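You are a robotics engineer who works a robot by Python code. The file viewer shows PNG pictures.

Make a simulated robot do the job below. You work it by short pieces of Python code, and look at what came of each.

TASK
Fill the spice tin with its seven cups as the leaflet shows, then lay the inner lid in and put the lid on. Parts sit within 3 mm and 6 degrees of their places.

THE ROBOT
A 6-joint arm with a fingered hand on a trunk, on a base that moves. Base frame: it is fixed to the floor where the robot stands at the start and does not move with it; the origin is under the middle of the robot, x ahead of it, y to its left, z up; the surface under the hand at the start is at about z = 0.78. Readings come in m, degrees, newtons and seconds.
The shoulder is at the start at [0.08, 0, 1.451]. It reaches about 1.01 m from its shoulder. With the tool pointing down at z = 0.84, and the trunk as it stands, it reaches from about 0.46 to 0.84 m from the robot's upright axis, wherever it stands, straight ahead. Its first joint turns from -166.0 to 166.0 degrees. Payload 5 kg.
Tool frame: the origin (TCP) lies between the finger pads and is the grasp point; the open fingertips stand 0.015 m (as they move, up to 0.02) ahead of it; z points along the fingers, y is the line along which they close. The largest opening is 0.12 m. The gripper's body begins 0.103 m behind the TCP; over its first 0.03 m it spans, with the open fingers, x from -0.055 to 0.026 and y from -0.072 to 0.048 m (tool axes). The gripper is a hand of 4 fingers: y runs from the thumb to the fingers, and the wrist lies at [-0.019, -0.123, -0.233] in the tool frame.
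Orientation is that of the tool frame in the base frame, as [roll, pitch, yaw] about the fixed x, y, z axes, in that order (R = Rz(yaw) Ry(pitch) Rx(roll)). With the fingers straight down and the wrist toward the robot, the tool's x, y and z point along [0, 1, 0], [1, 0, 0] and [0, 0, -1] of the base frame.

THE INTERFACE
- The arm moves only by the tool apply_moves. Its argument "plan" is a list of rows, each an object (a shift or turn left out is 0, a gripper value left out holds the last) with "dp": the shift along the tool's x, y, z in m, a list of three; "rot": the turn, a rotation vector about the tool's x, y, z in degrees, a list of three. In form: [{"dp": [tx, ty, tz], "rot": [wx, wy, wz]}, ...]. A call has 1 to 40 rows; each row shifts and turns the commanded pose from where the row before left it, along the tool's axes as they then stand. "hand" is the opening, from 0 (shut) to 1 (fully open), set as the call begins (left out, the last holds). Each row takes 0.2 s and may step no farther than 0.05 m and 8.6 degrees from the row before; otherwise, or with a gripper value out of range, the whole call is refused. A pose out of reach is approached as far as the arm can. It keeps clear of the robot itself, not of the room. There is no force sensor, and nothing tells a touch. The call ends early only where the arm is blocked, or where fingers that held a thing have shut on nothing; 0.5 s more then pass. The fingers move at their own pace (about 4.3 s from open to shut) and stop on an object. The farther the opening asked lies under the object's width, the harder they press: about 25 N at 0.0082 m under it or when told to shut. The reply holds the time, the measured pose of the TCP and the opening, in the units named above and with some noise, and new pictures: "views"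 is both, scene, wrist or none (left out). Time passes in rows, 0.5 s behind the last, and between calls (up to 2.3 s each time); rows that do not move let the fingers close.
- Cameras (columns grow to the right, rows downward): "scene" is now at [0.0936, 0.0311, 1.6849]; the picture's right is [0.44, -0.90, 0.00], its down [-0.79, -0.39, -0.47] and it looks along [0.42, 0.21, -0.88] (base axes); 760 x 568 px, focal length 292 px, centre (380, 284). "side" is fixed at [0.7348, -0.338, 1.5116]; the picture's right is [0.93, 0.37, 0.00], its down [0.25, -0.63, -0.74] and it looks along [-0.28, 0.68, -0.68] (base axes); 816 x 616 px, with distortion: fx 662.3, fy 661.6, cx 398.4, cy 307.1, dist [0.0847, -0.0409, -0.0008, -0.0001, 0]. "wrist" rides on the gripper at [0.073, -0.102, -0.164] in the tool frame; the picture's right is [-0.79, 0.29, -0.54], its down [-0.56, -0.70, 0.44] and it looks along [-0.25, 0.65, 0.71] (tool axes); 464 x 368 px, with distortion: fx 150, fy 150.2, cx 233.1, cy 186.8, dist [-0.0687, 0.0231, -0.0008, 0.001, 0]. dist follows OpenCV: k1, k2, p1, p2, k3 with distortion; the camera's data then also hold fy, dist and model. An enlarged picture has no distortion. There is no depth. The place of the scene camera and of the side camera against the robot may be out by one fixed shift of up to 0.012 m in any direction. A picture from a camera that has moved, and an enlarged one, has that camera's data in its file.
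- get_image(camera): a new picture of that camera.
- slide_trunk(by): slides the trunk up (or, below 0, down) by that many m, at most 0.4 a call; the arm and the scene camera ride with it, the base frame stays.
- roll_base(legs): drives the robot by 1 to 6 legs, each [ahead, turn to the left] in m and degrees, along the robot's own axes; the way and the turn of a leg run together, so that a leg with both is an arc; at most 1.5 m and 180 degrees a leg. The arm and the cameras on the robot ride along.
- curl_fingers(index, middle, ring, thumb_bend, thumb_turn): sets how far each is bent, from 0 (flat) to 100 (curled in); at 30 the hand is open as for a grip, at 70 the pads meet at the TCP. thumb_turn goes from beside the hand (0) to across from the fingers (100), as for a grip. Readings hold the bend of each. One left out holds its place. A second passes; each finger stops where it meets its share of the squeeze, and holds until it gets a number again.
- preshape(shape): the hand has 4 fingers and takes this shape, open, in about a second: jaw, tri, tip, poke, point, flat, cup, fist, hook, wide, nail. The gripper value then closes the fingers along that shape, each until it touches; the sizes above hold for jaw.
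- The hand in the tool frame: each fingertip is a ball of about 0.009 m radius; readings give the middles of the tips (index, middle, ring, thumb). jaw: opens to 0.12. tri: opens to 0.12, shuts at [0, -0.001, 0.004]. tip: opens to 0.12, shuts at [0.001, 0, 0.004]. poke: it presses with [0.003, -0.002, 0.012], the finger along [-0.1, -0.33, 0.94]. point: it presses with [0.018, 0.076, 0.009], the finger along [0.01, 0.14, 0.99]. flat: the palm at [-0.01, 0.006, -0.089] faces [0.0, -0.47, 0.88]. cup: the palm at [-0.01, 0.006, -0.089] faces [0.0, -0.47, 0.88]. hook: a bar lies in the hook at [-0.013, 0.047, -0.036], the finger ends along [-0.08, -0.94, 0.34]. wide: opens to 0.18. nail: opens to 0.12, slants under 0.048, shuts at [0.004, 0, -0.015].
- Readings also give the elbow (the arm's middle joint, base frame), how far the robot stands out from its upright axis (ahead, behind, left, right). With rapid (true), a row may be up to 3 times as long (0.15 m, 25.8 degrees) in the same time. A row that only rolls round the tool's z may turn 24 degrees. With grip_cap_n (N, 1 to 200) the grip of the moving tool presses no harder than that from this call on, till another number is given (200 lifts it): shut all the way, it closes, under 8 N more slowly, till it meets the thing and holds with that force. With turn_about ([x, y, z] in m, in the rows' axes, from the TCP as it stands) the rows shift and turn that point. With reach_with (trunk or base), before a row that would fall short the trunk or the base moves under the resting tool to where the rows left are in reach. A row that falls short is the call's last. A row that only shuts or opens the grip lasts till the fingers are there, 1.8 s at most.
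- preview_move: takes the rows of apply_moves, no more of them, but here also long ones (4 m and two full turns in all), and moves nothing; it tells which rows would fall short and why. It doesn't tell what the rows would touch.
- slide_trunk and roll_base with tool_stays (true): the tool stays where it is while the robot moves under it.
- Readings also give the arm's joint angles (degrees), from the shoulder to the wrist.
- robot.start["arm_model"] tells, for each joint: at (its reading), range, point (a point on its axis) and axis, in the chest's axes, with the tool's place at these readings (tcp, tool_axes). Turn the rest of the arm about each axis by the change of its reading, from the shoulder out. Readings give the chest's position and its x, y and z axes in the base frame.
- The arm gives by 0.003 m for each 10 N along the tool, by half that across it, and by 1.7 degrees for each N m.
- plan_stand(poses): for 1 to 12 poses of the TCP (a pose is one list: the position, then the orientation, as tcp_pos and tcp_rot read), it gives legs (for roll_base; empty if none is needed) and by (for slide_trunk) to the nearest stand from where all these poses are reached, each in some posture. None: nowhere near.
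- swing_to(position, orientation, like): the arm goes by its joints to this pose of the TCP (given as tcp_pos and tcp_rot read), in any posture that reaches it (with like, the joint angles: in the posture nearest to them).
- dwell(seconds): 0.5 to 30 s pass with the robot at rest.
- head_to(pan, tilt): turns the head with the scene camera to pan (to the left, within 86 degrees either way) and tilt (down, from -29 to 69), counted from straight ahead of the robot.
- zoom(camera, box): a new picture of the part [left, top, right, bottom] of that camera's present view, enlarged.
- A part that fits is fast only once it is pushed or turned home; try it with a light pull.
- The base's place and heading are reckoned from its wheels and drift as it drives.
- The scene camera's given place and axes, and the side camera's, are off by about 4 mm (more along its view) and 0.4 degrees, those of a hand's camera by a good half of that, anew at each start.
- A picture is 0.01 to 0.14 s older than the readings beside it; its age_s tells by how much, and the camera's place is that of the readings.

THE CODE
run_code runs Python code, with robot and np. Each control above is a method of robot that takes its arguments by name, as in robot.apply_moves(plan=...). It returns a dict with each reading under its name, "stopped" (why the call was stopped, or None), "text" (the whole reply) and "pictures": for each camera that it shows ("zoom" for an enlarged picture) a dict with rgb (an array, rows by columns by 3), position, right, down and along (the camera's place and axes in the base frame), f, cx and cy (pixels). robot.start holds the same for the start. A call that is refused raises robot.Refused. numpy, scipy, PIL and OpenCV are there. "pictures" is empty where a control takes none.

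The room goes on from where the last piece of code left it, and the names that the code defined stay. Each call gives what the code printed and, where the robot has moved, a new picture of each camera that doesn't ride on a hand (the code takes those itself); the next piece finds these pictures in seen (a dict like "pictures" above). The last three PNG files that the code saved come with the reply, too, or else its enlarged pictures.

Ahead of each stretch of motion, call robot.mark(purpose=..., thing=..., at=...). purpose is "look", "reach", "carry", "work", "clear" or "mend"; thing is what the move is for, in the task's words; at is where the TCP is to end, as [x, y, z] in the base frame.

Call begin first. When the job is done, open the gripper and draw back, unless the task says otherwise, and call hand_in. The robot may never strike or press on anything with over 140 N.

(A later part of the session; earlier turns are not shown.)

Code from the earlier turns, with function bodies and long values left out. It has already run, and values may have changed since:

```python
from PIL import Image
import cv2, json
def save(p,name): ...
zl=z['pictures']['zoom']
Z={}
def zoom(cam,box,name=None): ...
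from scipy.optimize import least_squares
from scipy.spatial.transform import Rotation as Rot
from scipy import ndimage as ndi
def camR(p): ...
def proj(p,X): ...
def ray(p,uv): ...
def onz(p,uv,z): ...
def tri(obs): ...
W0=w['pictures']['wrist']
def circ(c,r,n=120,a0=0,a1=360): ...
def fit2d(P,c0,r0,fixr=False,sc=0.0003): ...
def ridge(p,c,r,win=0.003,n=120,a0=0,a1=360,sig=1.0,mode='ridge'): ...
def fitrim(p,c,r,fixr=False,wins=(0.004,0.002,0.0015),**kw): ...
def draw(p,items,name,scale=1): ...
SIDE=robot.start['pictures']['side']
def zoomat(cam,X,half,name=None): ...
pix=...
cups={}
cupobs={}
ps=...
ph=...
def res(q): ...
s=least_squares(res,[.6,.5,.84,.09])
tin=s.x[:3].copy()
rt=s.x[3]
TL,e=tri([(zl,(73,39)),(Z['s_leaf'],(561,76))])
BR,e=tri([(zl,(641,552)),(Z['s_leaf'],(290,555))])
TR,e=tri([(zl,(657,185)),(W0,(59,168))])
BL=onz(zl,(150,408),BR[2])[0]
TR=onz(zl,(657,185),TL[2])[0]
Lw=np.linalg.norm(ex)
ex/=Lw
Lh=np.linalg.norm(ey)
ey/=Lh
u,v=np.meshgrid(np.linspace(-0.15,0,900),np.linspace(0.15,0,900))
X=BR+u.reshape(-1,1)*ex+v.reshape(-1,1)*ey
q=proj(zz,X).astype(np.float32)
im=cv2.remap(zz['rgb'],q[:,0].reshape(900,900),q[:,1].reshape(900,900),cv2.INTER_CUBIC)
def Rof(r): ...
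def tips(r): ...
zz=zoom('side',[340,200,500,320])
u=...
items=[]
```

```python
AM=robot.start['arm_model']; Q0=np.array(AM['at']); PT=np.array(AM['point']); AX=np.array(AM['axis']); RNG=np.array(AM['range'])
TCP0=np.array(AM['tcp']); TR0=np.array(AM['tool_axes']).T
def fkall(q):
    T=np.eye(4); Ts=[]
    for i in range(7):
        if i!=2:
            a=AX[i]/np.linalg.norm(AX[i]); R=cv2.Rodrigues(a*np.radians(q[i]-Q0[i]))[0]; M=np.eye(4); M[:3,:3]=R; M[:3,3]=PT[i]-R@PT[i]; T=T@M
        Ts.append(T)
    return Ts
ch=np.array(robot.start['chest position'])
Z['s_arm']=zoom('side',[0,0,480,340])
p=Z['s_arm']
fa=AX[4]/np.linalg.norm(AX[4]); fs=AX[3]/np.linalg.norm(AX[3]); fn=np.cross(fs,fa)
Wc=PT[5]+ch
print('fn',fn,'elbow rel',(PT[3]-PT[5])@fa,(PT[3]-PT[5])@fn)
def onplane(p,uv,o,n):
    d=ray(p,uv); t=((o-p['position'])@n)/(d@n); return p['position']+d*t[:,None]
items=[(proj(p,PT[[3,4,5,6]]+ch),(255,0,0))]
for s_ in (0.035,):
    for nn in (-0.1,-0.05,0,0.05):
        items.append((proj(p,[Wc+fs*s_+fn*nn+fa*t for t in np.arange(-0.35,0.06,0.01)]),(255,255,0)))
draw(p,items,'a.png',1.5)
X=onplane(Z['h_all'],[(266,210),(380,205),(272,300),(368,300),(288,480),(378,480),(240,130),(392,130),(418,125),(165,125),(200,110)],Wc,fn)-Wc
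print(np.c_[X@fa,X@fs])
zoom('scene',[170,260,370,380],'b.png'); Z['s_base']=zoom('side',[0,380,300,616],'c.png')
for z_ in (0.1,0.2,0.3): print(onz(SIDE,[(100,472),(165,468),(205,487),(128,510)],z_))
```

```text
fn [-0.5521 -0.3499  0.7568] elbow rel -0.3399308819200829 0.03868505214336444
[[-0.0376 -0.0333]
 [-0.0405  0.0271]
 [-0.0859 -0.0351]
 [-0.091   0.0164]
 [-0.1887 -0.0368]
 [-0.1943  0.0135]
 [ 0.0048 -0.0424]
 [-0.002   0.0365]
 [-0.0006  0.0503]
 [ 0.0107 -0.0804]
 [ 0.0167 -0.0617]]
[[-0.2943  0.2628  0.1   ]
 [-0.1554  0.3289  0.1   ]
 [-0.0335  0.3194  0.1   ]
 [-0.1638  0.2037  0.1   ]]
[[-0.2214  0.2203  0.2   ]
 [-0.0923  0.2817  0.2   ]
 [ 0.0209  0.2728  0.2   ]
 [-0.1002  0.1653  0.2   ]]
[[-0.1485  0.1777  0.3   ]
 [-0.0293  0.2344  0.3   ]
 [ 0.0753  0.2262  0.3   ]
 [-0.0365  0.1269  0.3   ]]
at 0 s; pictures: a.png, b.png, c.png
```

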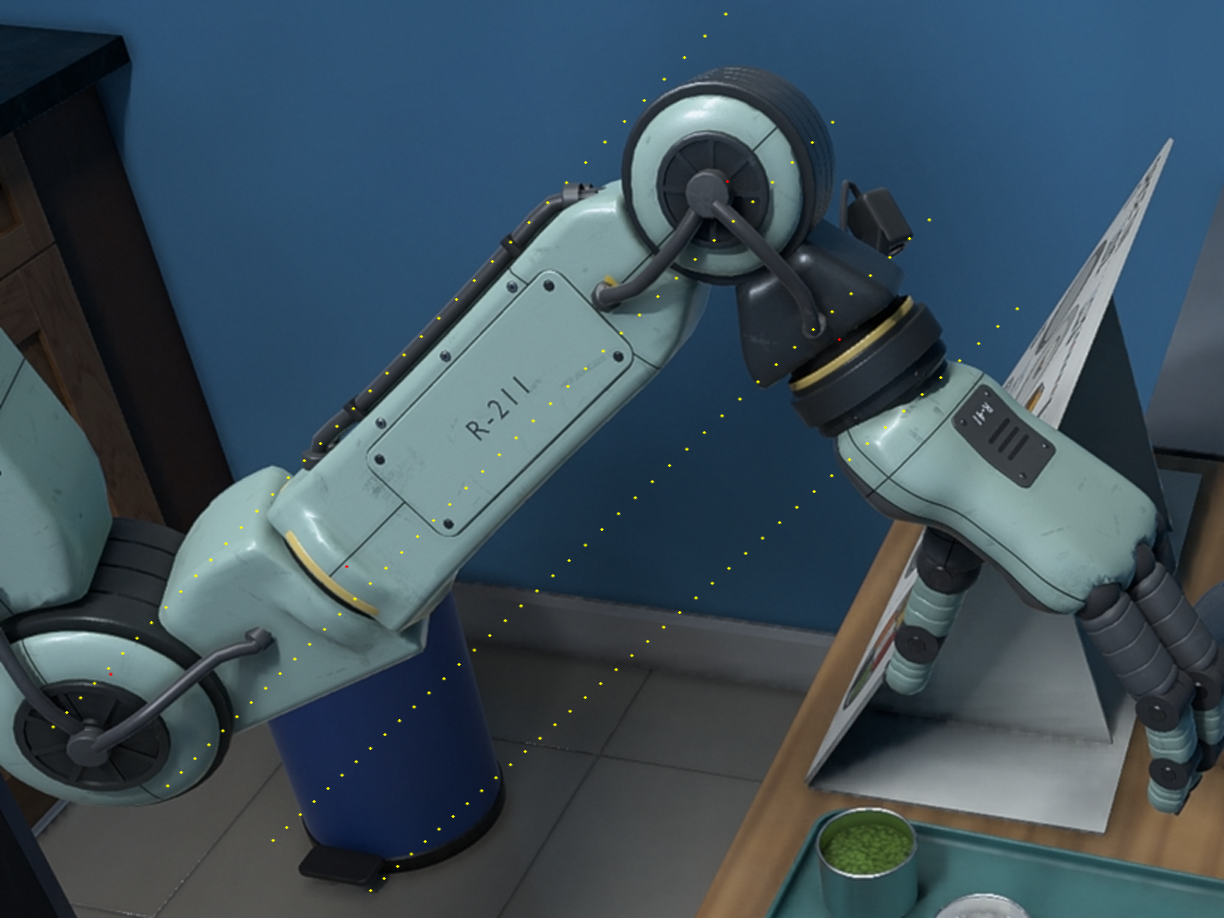

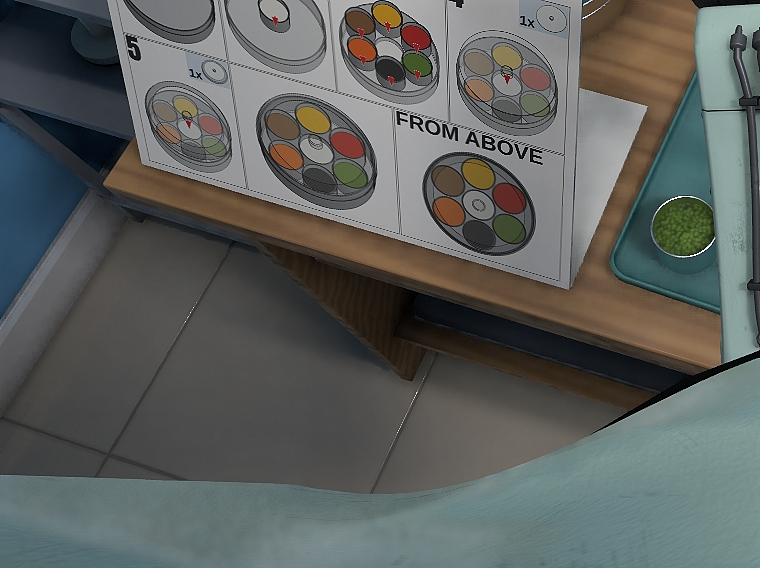

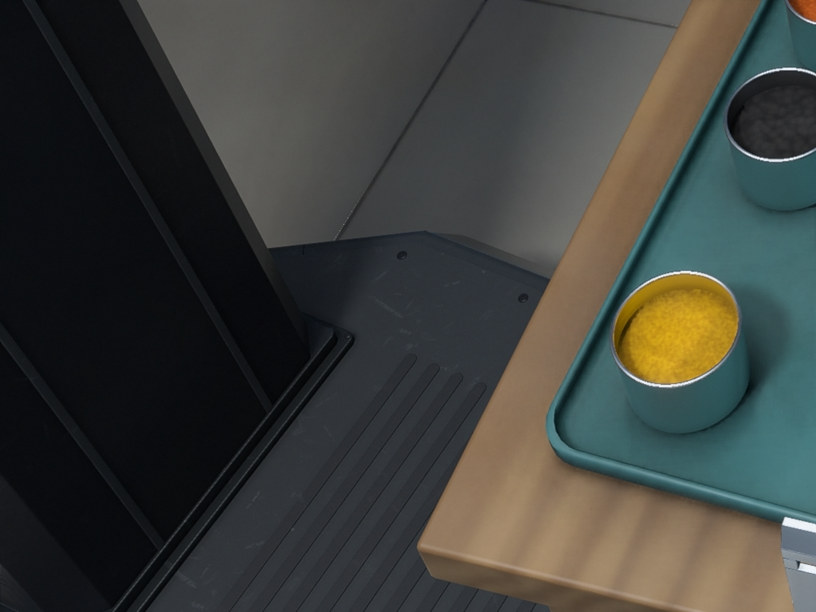

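```python
import time
TH=np.radians(9.3); U=np.array([np.cos(TH),np.sin(TH),0]); V=np.array([-np.sin(TH),np.cos(TH),0]); EZ=np.array([0,0,1.])
zb=zoom('scene',[170,260,370,380])
for nm,uv,z_ in [('panel foot',(402,378),0),('panel foot2',(414,380),0),('stretch',(420,345),0.1),('stretch',(420,345),0.2),('stretch',(396,335),0.25),('table corner',(104,182),0.785)]:
    X=onz(zb,uv,z_)[0]; print(nm,z_,round(X@U,3),round(X@V,3))
X=onz(Z['s_base'],(418,547),0.785)[0]; print('right corner',X@U,X@V)
def Rtool(psi,tilt=0,pitch=0):
    # psi: heading of tool y in base frame; tilt>0 leans the wrist to the right (−x tool)
    a=np.radians(psi); y=np.array([np.cos(a),np.sin(a),0]); x=np.array([-np.sin(a),np.cos(a),0]); R=np.c_[x,y,-EZ]
    return R@Rot.from_euler('y',tilt,degrees=True).as_matrix()@Rot.from_euler('x',pitch,degrees=True).as_matrix()
WT=TR0.T@(PT[5]-TCP0); A7=TR0.T@AX[6]; print(WT,A7, Rtool(0,20)@WT)
L1=np.linalg.norm(PT[3]-PT[1]); L2=np.linalg.norm(PT[5]-PT[3]); print(L1,L2)
def boxpts(lo,hi,st=0.015):
    g=np.stack(np.meshgrid(*[np.linspace(l,h,max(2,int((h-l)/st)+2)) for l,h in zip(lo,hi)],indexing='ij'),-1).reshape(-1,3)
    return g[np.any(np.isclose(g,lo)|np.isclose(g,hi),axis=1)]
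def cylpts(r,z0,z1,n=16,m=4):
    a=np.linspace(0,2*np.pi,n,endpoint=False); return np.array([[r*np.cos(t),r*np.sin(t),z] for t in a for z in np.linspace(z0,z1,m)])
FORE=np.r_[boxpts([-0.26,-0.055,-0.035],[-0.05,0.05,0.035],0.02),cylpts(0.044,-0.04,0.04),cylpts(0.02,-0.05,0.055,8,2)]
ELB=np.r_[cylpts(0.06,-0.05,0.05),cylpts(0.02,-0.06,0.065,8,2)]
b1=np.array([1.,0,0]); b2=np.cross(A7,b1)
HAND=np.r_[WT+cylpts(0.043,0.03,0.095)@np.array([b1,b2,A7]), WT+boxpts([-0.042,-0.025,0.095],[0.048,0.025,0.2])@np.array([b1,b2,A7]), np.array([0.076,-0.11,-0.175])+boxpts([-0.02]*3,[0.02]*3,0.02)]
def arm(P,R,sh):
    W=P+R@WT; d=W-sh; D=np.linalg.norm(d)
    if D>L1+L2-0.001: return None
    h=np.r_[d[:2],0]; h/=np.linalg.norm(h); s=np.cross(h,EZ); e=d/D; n=np.cross(s,e)
    a=np.arccos((L1**2+D*D-L2**2)/(2*L1*D)); E=sh+L1*(np.cos(a)*e-np.sin(a)*n)
    f=(W-E)/L2; o=np.arctan2(0.03869,0.33993); fa=np.cos(o)*f+np.sin(o)*np.cross(s,f)
    h7=R@A7; s6=np.cross(h7,fa); s6/=np.linalg.norm(s6); n6=np.cross(s6,fa)
    pts=np.r_[W+FORE@np.array([fa,n6,s6]),E+ELB@np.array([h,EZ,s]),P+HAND@R.T]
    return dict(W=W,E=E,D=D,q6=np.degrees(np.arccos(fa@h7)),pts=pts)
ln=np.cross(ex,ey)
def dleaf(pts):
    d=pts-BL; a=d@ex; b=d@ey; c=d@ln
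    return np.sqrt((a-np.clip(a,0,Lw))**2+(b-np.clip(b,0,Lh))**2+c*c).min()
a_=arm(np.array(robot.start['tcp_pos']),Rtool(0),np.array([0.08,0,1.451])); print(a_['E'],a_['q6'],dleaf(a_['pts']))
def best(phi,shxy,dev=14,tilts=(-20,-10,0,10,20),zs=(1.3,1.35,1.4,1.45,1.5,1.56)):
    P=np.array([tin[0]+0.0594*np.cos(np.radians(phi)),tin[1]+0.0594*np.sin(np.radians(phi)),0.826]); b=(-1,)
    for s0 in (90,-90):
      for dv in (-dev,0,dev):
        psi=(phi+s0+dv+180)%360-180
        for t in tilts:
            R=Rtool(psi,t)
            for z in zs:
                a=arm(P,R,np.r_[shxy,z])
                if a is None or a['q6']>112 or a['D']>0.742: continue
                c=dleaf(a['pts'])
                if c>b[0]: b=(round(float(c),3),round(psi),t,z)
    return b
for sh in [(0.08,0),(0.13,0),(0.15,-0.1),(0.1,0.15),(0.08,0.25),(0.15,0.27),(0.05,0.4)]:
    print(sh)
    for off in (9.3,39.3): print('   ',[best(off+60*k,np.array(sh)) for k in range(6)])
```

```text
panel foot 0 0.394 0.744
panel foot2 0 0.396 0.725
stretch 0.1 0.429 0.697
stretch 0.2 0.408 0.654
stretch 0.25 0.401 0.67
table corner 0.785 0.343 0.743
right corner 0.3383265438176545 -0.18601270382773372
[-0.0194 -0.1229 -0.233 ] [0.     0.6019 0.7986] [-0.1229 -0.0979  0.2123]
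0.4089933251289072 0.34212503562294294
[0.1629 0.0523 1.0539] 97.7560720798266 0.1392965834041338
(0.08, 0)
    [(0.01, 99, -20, 1.3), (0.001, -7, 20, 1.3), (0.002, 53, 20, 1.3), (0.018, 85, 20, 1.3), (0.046, 145, -20, 1.3), (0.073, 53, 20, 1.3)]
    [(-1,), (0.001, 23, 20, 1.4), (0.005, 69, 20, 1.3), (0.025, 143, -20, 1.3), (0.023, 23, 20, 1.45), (0.059, 55, 20, 1.3)]
(0.13, 0)
    [(0.036, 113, -20, 1.3), (0.001, -7, 10, 1.35), (0.004, 53, 20, 1.3), (0.033, 85, 20, 1.3), (0.058, 145, -20, 1.3), (0.077, 53, 20, 1.3)]
    [(0.016, 115, -20, 1.3), (0.001, 23, 20, 1.45), (0.017, 69, 20, 1.3), (0.036, 143, -20, 1.3), (0.021, 23, 20, 1.5), (0.076, 55, 20, 1.3)]
(0.15, -0.1)
    [(0.019, 85, -20, 1.3), (-1,), (0.01, 53, 20, 1.3), (0.015, 99, 0, 1.3), (0.068, 145, -20, 1.3), (0.077, 53, 20, 1.3)]
    [(-1,), (0.001, 23, 20, 1.3), (0.022, 69, 20, 1.3), (0.045, 143, -20, 1.3), (0.021, 23, 20, 1.4), (0.069, 55, 10, 1.3)]
(0.1, 0.15)
    [(0.026, 85, 0, 1.45), (0.003, 145, -20, 1.35), (0.003, 53, 20, 1.5), (0.01, 99, 0, 1.56), (0.037, 145, -20, 1.5), (0.043, 53, 20, 1.3)]
    [(0.008, 143, -20, 1.35), (0.003, 23, 20, 1.56), (0.004, 83, 20, 1.45), (0.02, 115, -10, 1.56), (0.018, 23, 20, 1.3), (0.032, 55, 20, 1.3)]
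(0.08, 0.25)
    [(0.012, 113, -20, 1.5), (0.004, 159, -20, 1.3), (0.004, 53, 20, 1.56), (0.006, 85, 10, 1.56), (0.013, 159, -10, 1.45), (0.024, 39, 20, 1.56)]
    [(0.019, 129, 0, 1.3), (0.002, -5, 20, 1.56), (0.007, 83, 10, 1.56), (0.011, 129, 0, 1.5), (0.005, 23, 20, 1.56), (0.022, 83, 0, 1.5)]
(0.15, 0.27)
    [(0.041, 99, 20, 1.4), (0.042, 173, -10, 1.4), (0.002, 53, 20, 1.56), (0.024, 99, 20, 1.56), (0.037, 159, -20, 1.56), (0.026, 53, 20, 1.56)]
    [(0.045, 143, 0, 1.4), (0.031, 175, 0, 1.4), (0.007, -111, 0, 1.5), (0.033, 143, 0, 1.56), (0.043, 175, -20, 1.5), (0.034, 55, 20, 1.56)]
(0.05, 0.4)
    [(0.009, 85, -20, 1.56), (0.003, -35, -10, 1.5), (0.002, -127, 20, 1.45), (0.01, 113, 10, 1.5), (0.012, 159, -10, 1.45), (0.005, 25, 20, 1.56)]
    [(0.017, 143, -10, 1.35), (0.005, 9, -10, 1.4), (0.009, 83, 10, 1.56), (0.01, 129, 0, 1.5), (0.007, 23, 20, 1.56), (0.009, 69, -10, 1.56)]
at 0 s; pictures: 038_zoom.png
```

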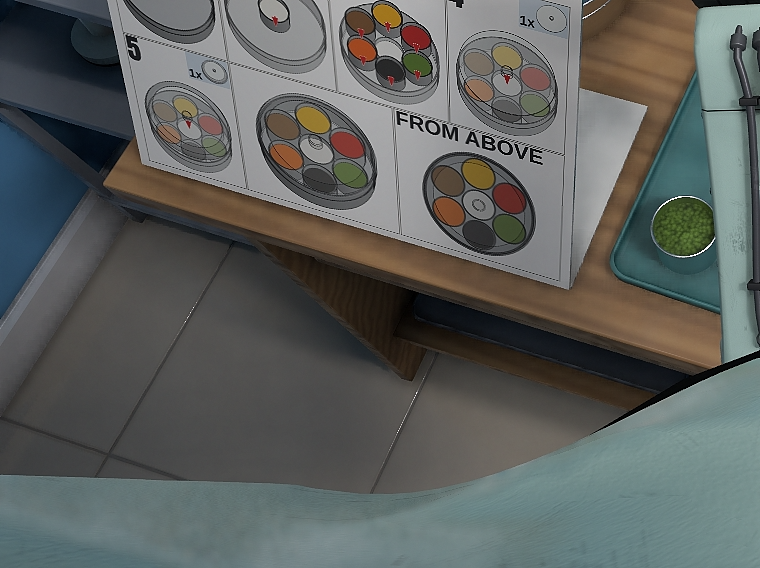

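```python
RR=0.0594
PHI={'yellow':0,'brown':60,'orange':120,'black':180,'green':240,'red':300}
def place(n,t=None):
    t=tin if t is None else t
    if n not in PHI: return np.array(t[:2])
    a=np.radians(PHI[n]+9.3); return t[:2]+RR*np.array([np.cos(a),np.sin(a)])
allow={'white':[80,90,100,110,120,130],'orange':[44,50,56],'brown':[124,130,136,145],'black':[90,104,116],'yellow':[64,76,90],'green':[150,164],'red':[30]}
def best2(n,sh,t=None,tilts=(-30,-20,-10,0,10,20,30),zs=None):
    P=np.r_[place(n,t),0.824]; b=(-1,)
    for psi in allow[n]:
        for tl in tilts:
          for z in zs:
            a=arm(P,Rtool(psi+9.3,tl),np.r_[sh,z])
            if a is None or a['q6']>112 or a['D']>0.742: continue
            c=dleaf(a['pts'])
            if c>b[0]: b=(round(float(c),3),psi,tl,z)
    return b
for dt in ([0,0],[0.015,-0.043]):
  t=tin+U*dt[0]+V*dt[1]; print('tin shift',dt)
  for sh in [(0.08,0),(0.14,0),(0.18,0),(0.16,-0.08),(0.2,-0.08),(0.2,-0.15)]:
    print(sh,[ (n[:3],)+best2(n,np.array(sh),t,zs=(1.2,1.25,1.3,1.35,1.4,1.45)) for n in allow])
```

```text
tin shift [0, 0]
(0.08, 0) [('whi', 0.04, 130, -30, 1.2), ('ora', 0.025, 50, 30, 1.2), ('bro', 0.009, 124, -30, 1.2), ('bla', 0.022, 90, 20, 1.2), ('yel', 0.03, 64, 0, 1.2), ('gre', 0.071, 150, -30, 1.2), ('red', 0.081, 30, 30, 1.2)]
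(0.14, 0) [('whi', 0.063, 80, 20, 1.2), ('ora', 0.047, 56, 30, 1.2), ('bro', 0.036, 130, -30, 1.2), ('bla', 0.05, 90, 30, 1.2), ('yel', 0.076, 64, 20, 1.2), ('gre', 0.087, 150, -30, 1.2), ('red', 0.081, 30, 30, 1.2)]
(0.18, 0) [('whi', 0.086, 80, 30, 1.2), ('ora', 0.063, 56, 30, 1.2), ('bro', 0.054, 136, -30, 1.2), ('bla', 0.068, 90, 30, 1.2), ('yel', 0.105, 64, 30, 1.2), ('gre', 0.097, 150, -30, 1.2), ('red', 0.081, 30, 30, 1.2)]
(0.16, -0.08) [('whi', 0.068, 130, -30, 1.2), ('ora', 0.056, 56, 30, 1.2), ('bro', 0.041, 130, -30, 1.2), ('bla', 0.054, 90, 20, 1.2), ('yel', 0.075, 64, 10, 1.2), ('gre', 0.098, 150, -30, 1.2), ('red', 0.081, 30, 30, 1.2)]
(0.2, -0.08) [('whi', 0.09, 80, 20, 1.2), ('ora', 0.063, 56, 30, 1.2), ('bro', 0.06, 136, -30, 1.2), ('bla', 0.076, 90, 30, 1.2), ('yel', 0.106, 64, 20, 1.2), ('gre', 0.108, 164, -30, 1.2), ('red', 0.081, 30, 30, 1.2)]
(0.2, -0.15) [('whi', 0.077, 130, -30, 1.2), ('ora', 0.053, 50, 30, 1.2), ('bro', -1), ('bla', 0.04, 90, 10, 1.25), ('yel', 0.061, 90, -20, 1.2), ('gre', 0.108, 150, -30, 1.2), ('red', 0.081, 30, 30, 1.2)]
tin shift [0.015, -0.043]
(0.08, 0) [('whi', 0.073, 130, -30, 1.2), ('ora', 0.057, 50, 30, 1.2), ('bro', 0.041, 130, -30, 1.2), ('bla', 0.054, 90, 20, 1.2), ('yel', 0.069, 64, 10, 1.2), ('gre', 0.104, 150, -30, 1.2), ('red', 0.096, 30, 30, 1.2)]
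(0.14, 0) [('whi', 0.092, 80, 20, 1.2), ('ora', 0.076, 56, 30, 1.2), ('bro', 0.066, 136, -30, 1.2), ('bla', 0.08, 90, 30, 1.2), ('yel', 0.105, 64, 20, 1.2), ('gre', 0.118, 150, -30, 1.2), ('red', 0.096, 30, 30, 1.2)]
(0.18, 0) [('whi', 0.115, 80, 30, 1.2), ('ora', 0.077, 56, 30, 1.2), ('bro', 0.082, 136, -30, 1.2), ('bla', 0.096, 90, 30, 1.2), ('yel', 0.132, 64, 30, 1.2), ('gre', 0.121, 150, -30, 1.25), ('red', 0.096, 30, 30, 1.2)]
(0.16, -0.08) [('whi', 0.103, 80, 20, 1.2), ('ora', 0.077, 56, 30, 1.2), ('bro', 0.075, 130, -30, 1.2), ('bla', 0.087, 90, 20, 1.2), ('yel', 0.109, 64, 10, 1.2), ('gre', 0.131, 150, -30, 1.2), ('red', 0.096, 30, 30, 1.2)]
(0.2, -0.08) [('whi', 0.122, 80, 20, 1.2), ('ora', 0.077, 56, 30, 1.2), ('bro', 0.092, 136, -30, 1.2), ('bla', 0.109, 90, 30, 1.2), ('yel', 0.138, 64, 20, 1.2), ('gre', 0.14, 164, -30, 1.2), ('red', 0.096, 30, 30, 1.2)]
(0.2, -0.15) [('whi', 0.11, 130, -30, 1.2), ('ora', 0.077, 56, 30, 1.2), ('bro', 0.081, 124, -30, 1.2), ('bla', 0.087, 90, 20, 1.2), ('yel', 0.106, 90, -10, 1.2), ('gre', 0.142, 150, -30, 1.2), ('red', 0.096, 30, 30, 1.2)]
at 0 s; pictures: none, as the robot has not moved
```

```python
tl=(-30,-20,-10,0,10,20,30,40)
for sh in [(0.14,0,1.28),(0.15,0,1.25),(0.14,0,1.36)]:
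    print(sh,tl)
    for n in allow:
        for psi in allow[n]:
            row=[]
            for t in tl:
                a=arm(np.r_[place(n),0.824],Rtool(psi+9.3,t),np.array(sh))
                row.append('   --   ' if a is None else '%3d/%3d%s'%(dleaf(a['pts'])*1000,a['D']*1000,'!' if a['q6']>113 else ' '))
            print('  %-7s%4d '%(n,psi),' '.join(row))
Z['h_right']=zoom('scene',[440,300,760,480],'a.png')
Z['s_edge']=zoom('side',[100,480,480,616],'b.png')
```

```text
(0.14, 0, 1.28) (-30, -20, -10, 0, 10, 20, 30, 40)
  white    80    0/607    1/624   15/647   31/674   40/705   46/737     --       --   
  white    90    0/609   10/632   25/660   32/692   36/727     --       --       --   
  white   100   16/617   24/644   28/676   31/712   30/750     --       --       --   
  white   110   29/630   30/660   30/694   26/732     --       --       --       --   
  white   120   38/648   35/679   29/714     --       --       --       --       --   
  white   130   46/669   37/699   24/735     --       --       --       --       --   
  orange   44    0/664    0/652    0/646    0/644    0/647    9/656   29/668   47/685 
  orange   50    0/652    0/645    0/644    0/647    3/655   14/667   31/683   47/703 
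  orange   56    0/642    0/640    0/643    0/651    0/663   15/680   32/700   45/722 
  brown   124   18/705    8/737     --       --       --       --       --       --   
  brown   130   19/718   15/749     --       --       --       --       --       --   
  brown   136   20/732     --       --       --       --       --       --       --   
  brown   145     --       --       --       --       --       --       --       --   
  black    90    0/568    0/589    2/615   14/646   24/679   32/714     --       --   
  black   104    2/579    2/605   11/637   15/673   18/711   14/749     --       --   
  black   116   10/595   13/625   13/659   13/697    8/737     --       --       --   
  yellow   64    0/654    0/663   15/678   40/697   51/720   57/746     --       --   
  yellow   76    0/649   13/666   33/688   43/715   45/745     --       --       --   
  yellow   90   24/653   35/678   39/707   38/741     --       --       --       --   
  green   150   76/671   60/696   42/726     --       --       --       --       --   
  green   164   72/707   50/727     --       --       --       --       --       --   
  red      30    1/652    0/637    0/627    7/621   42/621   63/626   80/636   97/651 
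(0.15, 0, 1.25) (-30, -20, -10, 0, 10, 20, 30, 40)
  white    80    0/589    1/607   19/630   39/658   50/688   57/720     --       --   
  white    90    0/592   14/615   33/644   42/676   46/711   43/746     --       --   
  white   100   19/600   32/627   37/660   40/696   38/734     --       --       --   
  white   110   36/613   38/643   39/678   36/716     --       --       --       --   
  white   120   45/630   43/662   38/698   27/737     --       --       --       --   
  white   130   53/651   45/683   35/719     --       --       --       --       --   
  orange   44    0/649    0/638    0/631    0/629    0/631   13/639   38/650   55/665 
  orange   50    0/638    0/631    0/629    0/631    1/639   23/650   40/666   56/684 
  orange   56    0/627    0/625    0/628    0/635    3/647   25/663   41/682   55/703 
  brown   124   28/688   19/721     --       --       --       --       --       --   
  brown   130   29/701   16/733     --       --       --       --       --       --   
  brown   136   30/715   10/747     --       --       --       --       --       --   
  brown   145   27/737     --       --       --       --       --       --       --   
  black    90    0/550    0/572    2/598   15/629   33/663   41/698   45/733     --   
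  black   104    1/560    6/588   17/620   24/656   27/694   26/733     --       --   
  black   116   12/577   18/607   21/643   22/681   18/721     --       --       --   
  yellow   64    0/637    0/647   19/662   48/681   62/704   71/729     --       --   
  yellow   76    0/632   15/649   40/672   53/699   58/729     --       --       --   
  yellow   90   27/636   43/661   49/691   50/725     --       --       --       --   
  green   150   82/653   67/679   50/710   27/744     --       --       --       --   
  green   164   79/689   58/710   35/736     --       --       --       --       --   
  red      30    0/636    1/621    0/611    7/605   44/604   63/608   80/617   97/630 
(0.14, 0, 1.36) (-30, -20, -10, 0, 10, 20, 30, 40)
  white    80    0/643    0/658    6/679   18/705   26/735     --       --       --   
  white    90    0/646    3/665   11/691   17/722     --       --       --       --   
  white   100    6/653   12/677   16/707   21/741     --       --       --       --   
  white   110   18/666   18/692   16/724     --       --       --       --       --   
  white   120   27/682   23/710   25/743     --       --       --       --       --   
  white   130   34/702   23/730     --       --       --       --       --       --   
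  orange   44    0/697    0/685    0/678    0/676    0/680    2/689   14/704   32/722 
  orange   50    0/686    0/678    0/675    0/678    0/687    1/700   17/718   30/739 
  orange   56    0/677    0/673    0/675    0/682    0/695    5/712   14/734     --   
  brown   124    3/737     --       --       --       --       --       --       --   
  brown   130   21/749     --       --       --       --       --       --       --   
  brown   136     --       --       --       --       --       --       --       --   
  brown   145     --       --       --       --       --       --       --       --   
  black    90    0/607    0/624    1/648    5/677   13/710   21/745     --       --   
  black   104    1/617    1/640    1/669    6/703   11/740     --       --       --   
  black   116    4/632    2/658    3/690    1/727     --       --       --       --   
  yellow   64    0/688    0/695    9/708   25/727   46/749     --       --       --   
  yellow   76    0/683    6/698   19/718   30/744     --       --       --       --   
  yellow   90   16/687   20/709   23/736     --       --       --       --       --   
  green   150   67/704   49/726     --       --       --       --       --       --   
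  green   164   62/738     --       --       --       --       --       --       --   
  red      30    0/686    0/670    2/659    8/654   39/655   63/661   80/673   97/690
at 0 s; pictures: a.png, b.png
```

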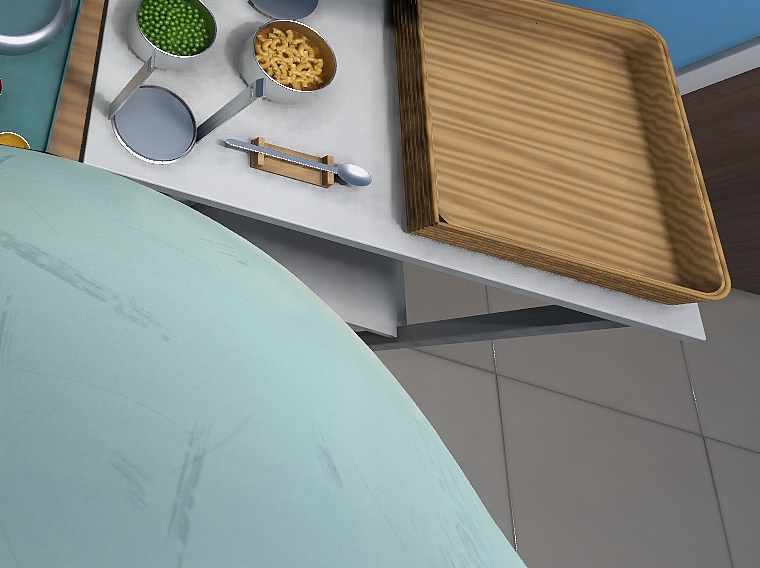

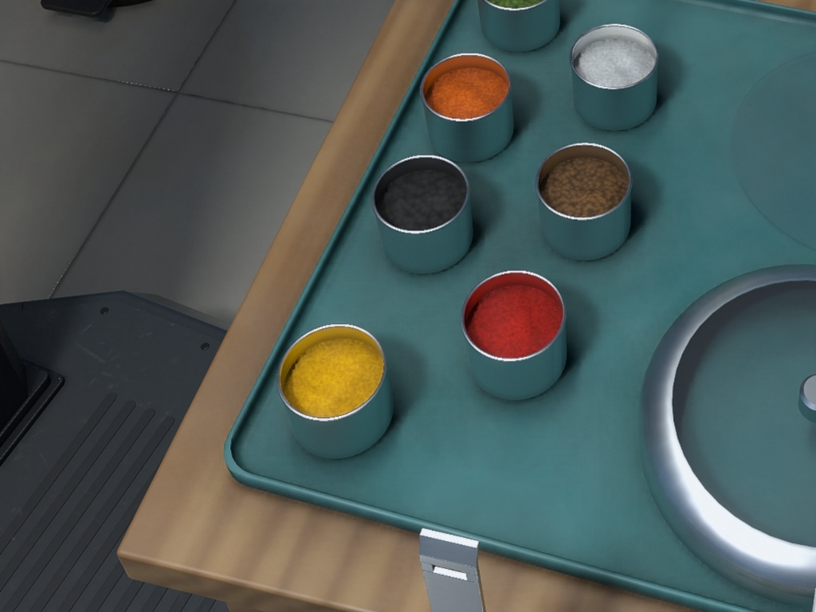

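```python
def uv2(u,v): return (U*u+V*v)[:2]
def clr(n,psi,tl,sh,hs=(0,0.03,0.07)):
    c=9
    for h in hs:
        a=arm(np.r_[place(n),0.824+h],Rtool(psi+9.3,tl),sh)
        if a is None or a['q6']>113: return -1
        c=min(c,dleaf(a['pts']),0.89-(a['pts']@U).max())
    return c
def zfor(n,psi,tl,shxy,D=0.73):
    W=np.r_[place(n),0.824]+Rtool(psi+9.3,tl)@WT; r=np.linalg.norm(W[:2]-shxy)
    return None if r>D else min(1.56,W[2]+np.sqrt(D*D-r*r))
for su,sv in [(0.15,0.25),(0.15,0.35),(0.15,0.45),(0.10,0.45),(0.15,0.55)]:
    sh=uv2(su,sv); print('shoulder',su,sv)
    for n in PHI:
        row=[]
        for dv in (-26,-13,0,13,26):
            b=(-1,0,0,0)
            for s0 in (90,270):
                psi=(PHI[n]+s0+dv)%360
                for t in (-10,0,10):
                    z_=zfor(n,psi,t,sh)
                    if z_ is None: continue
                    c=clr(n,psi,t,np.r_[sh,z_])
                    if c>b[0]: b=(c,psi,t,z_)
            row.append('%5d(%3d,%3d,%.2f)'%(b[0]*1000,*b[1:]))
        print('  %-7s'%n,' '.join(row))
```

```text
shoulder 0.15 0.25
  yellow      7( 64, 10,1.48)    11( 77,-10,1.55)    11( 90, 10,1.39)     4(103,-10,1.48)    22(116,  0,1.36)
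  brown       7(124,  0,1.37)     2(137,-10,1.40)     1(330,  0,1.56)     1(343,-10,1.55)     1(356,-10,1.56)
  orange      0(  4,  0,1.56)     0( 17,  0,1.56)     0( 30, 10,1.56)     0( 43,  0,1.56)     1( 56, 10,1.56)
  black       0( 64, 10,1.56)     2( 77, 10,1.56)     0( 90,  0,1.56)     8(103, 10,1.52)     8(116,  0,1.54)
  green      20(124,-10,1.54)    17(137,-10,1.51)     2(330,  0,1.56)     0(343,  0,1.56)     0(356,  0,1.56)
  red         1(  4,-10,1.56)     0( 17,-10,1.56)     1( 30, 10,1.56)     8( 43, 10,1.56)    25( 56, 10,1.55)
shoulder 0.15 0.35
  yellow      8( 64,  0,1.54)    11( 77,-10,1.55)    14( 90, 10,1.40)     6(283,  0,1.50)    27(116,  0,1.38)
  brown       7(124,  0,1.41)     4(317,-10,1.55)     1(330,-10,1.56)     1(343,-10,1.56)     1(356,  0,1.56)
  orange      0(  4, 10,1.56)     0( 17, 10,1.56)     0( 30,  0,1.56)     0( 43, 10,1.56)     0( 56,  0,1.56)
  black       0(244, 10,1.56)     1(257, 10,1.56)     4(270,-10,1.55)     8(103,  0,1.56)    11(116,  0,1.55)
  green       7(124,-10,1.54)    10(137,-10,1.51)     0(330,  0,1.56)     0(343,  0,1.56)     0(356,  0,1.56)
  red         1(  4,-10,1.56)     2( 17,  0,1.56)     0( 30,  0,1.56)     4( 43, 10,1.56)     4( 56, 10,1.54)
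shoulder 0.15 0.45
  yellow     10( 64,  0,1.53)     7( 77,-10,1.54)    16( 90, 10,1.37)     5(283,  0,1.54)     9(296,-10,1.52)
  brown       5(304,-10,1.56)     2(317,-10,1.56)     1(330,-10,1.56)     2(343,  0,1.56)     0(356,  0,1.56)
  orange      0(  4, 10,1.56)     0( 17, 10,1.56)     0( 30,  0,1.56)     0( 43,  0,1.56)     0(236, 10,1.53)
  black       1(244,  0,1.56)     8(257,-10,1.56)     5(270,-10,1.56)     8(103,  0,1.56)     8(116,  0,1.54)
  green       8(124,-10,1.51)     0(317,  0,1.56)     1(330,-10,1.56)     0(343,-10,1.56)     0(356,  0,1.56)
  red         2(  4, 10,1.56)     2( 17, 10,1.56)     2( 30, 10,1.56)     5( 43, 10,1.55)     7( 56, 10,1.51)
shoulder 0.1 0.45
  yellow      4( 64,-10,1.51)     2(257, 10,1.44)     2(270, 10,1.48)     1(283,  0,1.48)     2(296,  0,1.51)
  brown       5(304,  0,1.55)     1(317,  0,1.56)     1(330,-10,1.56)     0(343,-10,1.56)     2(356, 10,1.56)
  orange      0(  4,  0,1.56)     0( 17,  0,1.56)     0( 30, 10,1.56)     0( 43, 10,1.56)     1( 56, 10,1.55)
  black       3(244, 10,1.55)     4(257,  0,1.55)     3( 90, 10,1.48)     3(103,  0,1.51)     2(116,  0,1.48)
  green       1(304,-10,1.56)     0(317,-10,1.56)     1(330,  0,1.56)     0(343,  0,1.56)     0(356, 10,1.56)
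  red         1(  4, 10,1.56)     0( 17,-10,1.56)     2( 30, 10,1.53)     2( 43,-10,1.56)     5( 56,-10,1.55)
shoulder 0.15 0.55
  yellow      7(244, 10,1.49)     7(257, 10,1.53)     6(270,  0,1.52)    11(283,  0,1.55)     9(296,  0,1.56)
  brown       2(304,-10,1.56)     0(317, 10,1.56)     0(330,  0,1.56)     1(343,-10,1.56)     1(356, 10,1.56)
  orange      0(  4, 10,1.56)     0( 17,  0,1.56)     0( 30,  0,1.56)     2(223, 10,1.53)     7(236, 10,1.56)
  black      10(244,-10,1.55)     8(257,-10,1.56)     5(270,-10,1.56)     0(103,  0,1.53)     5(116,-10,1.54)
  green       1(304,-10,1.56)     0(317,  0,1.56)     2(330,  0,1.56)     0(343,-10,1.56)     0(356,  0,1.56)
  red         0(  4,-10,1.56)     2( 17, 10,1.56)     2( 30,  0,1.56)     5( 43,  0,1.55)     4(236, 10,1.50)
at 0 s; pictures: none, as the robot has not moved
```

```python
for i in range(4):
    g=robot.get_image(camera='wrist'); p=g['pictures']['wrist']; print([k for k in g if k not in('pictures',)],p['position'],p['along'],g.get('tcp_pos'),g.get('tcp_rot'))
print(g['text'])
X=onz(Z['h_right'],[(706,340),(85,165),(300,230)],0.785); print(np.c_[X@U,X@V])
for z_ in (0.1,0.2,0.3,0.4): 
    X=onz(Z['h_right'],[(397,337),(372,350)],z_); print(z_,np.c_[X@U,X@V].ravel())
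X=onz(Z['h_right'],[(628,326),(555,306)],0.7); print(np.c_[X@U,X@V].ravel())
print('tiffin handle',tri([(Z['h_right'],(152,55)),(Z['s_edge'],(449,535))]))
KI=np.array([0.6495,0.2636,0.8065]); KO=np.array([0.6724,0.0667,0.8285])
Z['s_ki']=zoomat('side',KI-[0,0,0.015],62,'a.png'); Z['s_ko']=zoomat('side',KO-[0.03,0,0.015],85,'b.png')
Z['w_cups']=zoom('wrist',[80,220,290,360],'c.png'); print({k:v for k,v in Z['w_cups'].items() if k!='rgb'},Z['w_cups']['rgb'].shape)
```

```text
['stopped', 'text', 'taken'] [0.4234 0.2972 1.1783] [ 0.6533 -0.2535 -0.7134] None None
['stopped', 'text', 'taken'] [0.4234 0.2972 1.1783] [ 0.6533 -0.2535 -0.7134] None None
['stopped', 'text', 'taken'] [0.4234 0.2972 1.1783] [ 0.6533 -0.2535 -0.7134] None None
['stopped', 'text', 'taken'] [0.4234 0.2972 1.1783] [ 0.6533 -0.2535 -0.7134] None None
taken
[[ 0.449  -0.9313]
 [ 0.4516 -0.1948]
 [ 0.4448 -0.4693]]
0.1 [ 0.5373 -1.0331  0.496  -0.9818]
0.2 [ 0.5096 -0.967   0.4709 -0.9188]
0.3 [ 0.4818 -0.9008  0.4457 -0.8559]
0.4 [ 0.4541 -0.8346  0.4206 -0.793 ]
[ 0.4718 -0.9272  0.4712 -0.8395]
tiffin handle (array([ 0.5672, -0.1222,  0.9542]), [np.float64(0.0004279473191960772), np.float64(0.0004279473191961713)])
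{'position': array([0.4234, 0.2972, 1.1783]), 'right': array([ 0.2871, -0.789 ,  0.5432]), 'down': array([-0.7006, -0.5596, -0.4426]), 'along': array([ 0.6533, -0.2535, -0.7134]), 'f': 313.8, 'cx': 338.9, 'cy': -37.8, 'age_s': 0.033} (374, 464, 3)
at 0 s; pictures: a.png, b.png, c.png
```

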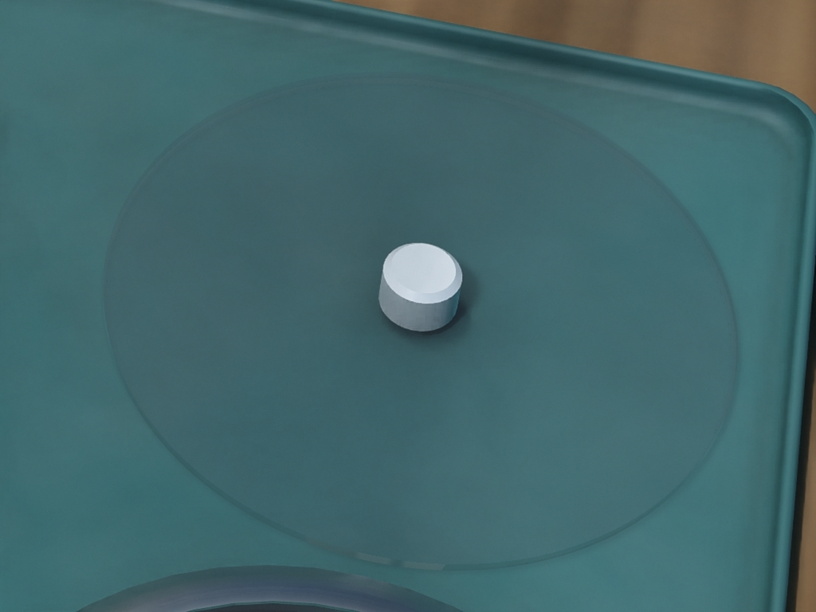

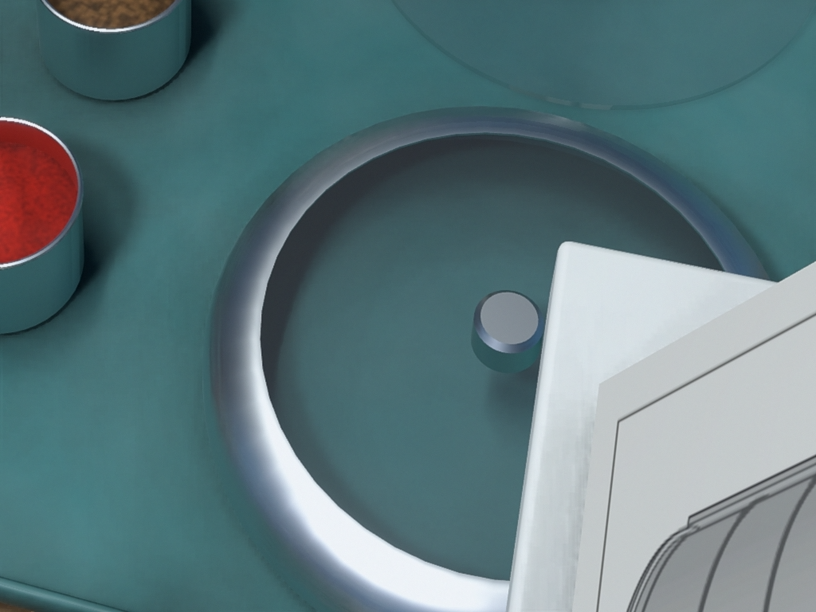

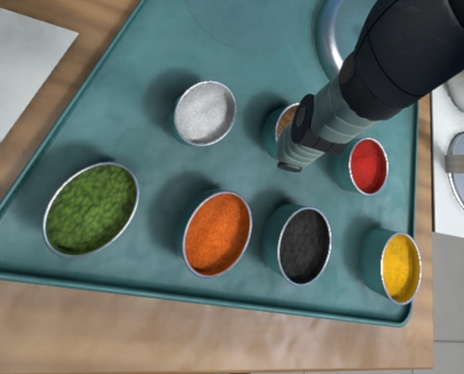

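```python
RC=0.0277
OBS=[]   # dict(cam, pose id, name, pic, uv)
POSES={0:robot.start}
def boxfor(p,X,pad=0.25,minhalf=None):
    u=proj(p,X); H,Wd=p['rgb'].shape[:2]
    lo,hi=u.min(0),u.max(0); c=(lo+hi)/2; h=max((hi-lo)[1]/2,(hi-lo)[0]/2*H/Wd)*(1+pad); h=max(h,minhalf or H/12); h=min(h,H/2-1); hw=h*Wd/H
    l=int(np.clip(c[0]-hw,0,Wd-2*hw)); t=int(np.clip(c[1]-h,0,H-2*h)); return [l,t,int(l+2*hw),int(t+2*h)]
def pic(cam): return robot.get_image(camera=cam)['pictures'][cam]
def mosaic(ims,name,cols=4,w=400):
    ims=[cv2.resize(i,(w,int(w*0.78)),interpolation=cv2.INTER_AREA if i.shape[1]>w else cv2.INTER_CUBIC) for i in ims]
    while len(ims)%cols: ims.append(np.zeros_like(ims[0]))
    Image.fromarray(np.vstack([np.hstack(ims[i:i+cols]) for i in range(0,len(ims),cols)])).save(name)
def ov(p,items,rad=14):
    im=p['rgb'].copy()
    for uv,col in items:
        for u in uv:
            if np.all(np.abs(u)<5000): cv2.circle(im,tuple(np.round(u*16).astype(int)),rad,col,-1,cv2.LINE_AA,4)
    return im
for n,L in cupobs.items():
    for cam,zz,uv in L: OBS.append(dict(cam=cam,pose=0,name=n,pic=zz,uv=uv))
ims=[]
for n in ('white','green','orange','black','red','yellow'):
    zz=zoom('wrist',boxfor(W0,circ(cups[n],RC,20),0.4))
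    c,r,e,uv=fitrim(zz,cups[n]+[0.001,0,0],RC,fixr=True,wins=(0.005,0.003,0.0015),sig=1.2); print(n,c-cups[n],e)
    OBS.append(dict(cam='wrist',pose=0,name=n,pic=zz,uv=uv)); ims.append(ov(zz,[(uv,(255,0,255))]))
zz=zoom('wrist',[0,80,140,190]); Z['w_tin0']=zz; ims.append(zz['rgb'])
mosaic(ims,'a.png')
robot.mark(purpose='reach',thing='white cup',at=[0.481,0.246,0.826])
r=robot.roll_base(legs=[[0.07,0]],tool_stays=True); print(r['text'])
r=robot.preshape(shape='tip'); print(r['text'])
Z['s_tip']=zoom('side',[330,160,510,320],'b.png')
zoom('wrist',[150,110,370,300],'c.png')
```

```text
white [ 0.0026 -0.0058  0.    ] 0.0001167709302635142
green [ 0.0026 -0.0066  0.    ] 0.00010320460760656659
orange [ 0.0025 -0.0058  0.    ] 0.00029455653597001454
black [ 0.0026 -0.0053  0.    ] 0.0001423102130533871
red [ 0.0023 -0.005   0.    ] 7.961394273903188e-05
yellow [ 0.0028 -0.0051  0.    ] 0.00015638657105660966
t: 2.1
tcp_pos: [0.523, 0.2236, 1.0139]
tcp_rot: [180.0, -0.1, 90.0]
grip_width: 0.1194
shape: jaw
bend: [30.0, 30.0, 30.0, 30.0, 97.0]
fingertips: [[0.0078, 0.0682, 0.0036], [-0.0146, 0.0688, 0.005], [-0.036, 0.0695, -0.0003], [0.0, -0.0697, 0.0022]]
joint angles: [-39.0, 1.4, 0.0, 131.4, -22.7, -101.4, 28.1]
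elbow: [0.1846, 0.0307, 1.0425]
trunk travel left (down, up): [-0.731, 0.109]
robot x, y, heading: [0.0687, 0.0013, 0.1]
stands out: [0.547, 0.296, 0.338, 0.338]
chest position: [0.0689, 0.0004, 1.4499]
chest axes: [[1.0, 0.0008, 0.0], [-0.0008, 1.0, -0.0001], [0.0, 0.0001, 1.0]]
head pan, tilt: [26.0, 61.9]
t: 3.0
tcp_pos: [0.523, 0.2236, 1.014]
tcp_rot: [180.0, -0.1, 89.9]
grip_width: 0.116
shape: tip
bend: [32.0, 90.0, 94.0, 30.0, 97.0]
fingertips: [[-0.0002, 0.0644, 0.0046], [-0.0117, -0.0044, -0.0492], [-0.0332, -0.0093, -0.0631], [0.0, -0.0697, 0.0022]]
joint angles: [-39.0, 1.4, 0.0, 131.4, -22.7, -101.5, 28.1]
elbow: [0.1846, 0.0307, 1.0425]
trunk travel left (down, up): [-0.731, 0.109]
robot x, y, heading: [0.0685, 0.0013, 0.1]
stands out: [0.531, 0.296, 0.338, 0.338]
chest position: [0.0688, 0.0003, 1.4499]
chest axes: [[1.0, 0.0007, 0.0], [-0.0007, 1.0, 0.0], [0.0, 0.0, 1.0]]
head pan, tilt: [26.0, 62.0]
at 3 s; pictures: scene, side, a.png, b.png, c.png
```

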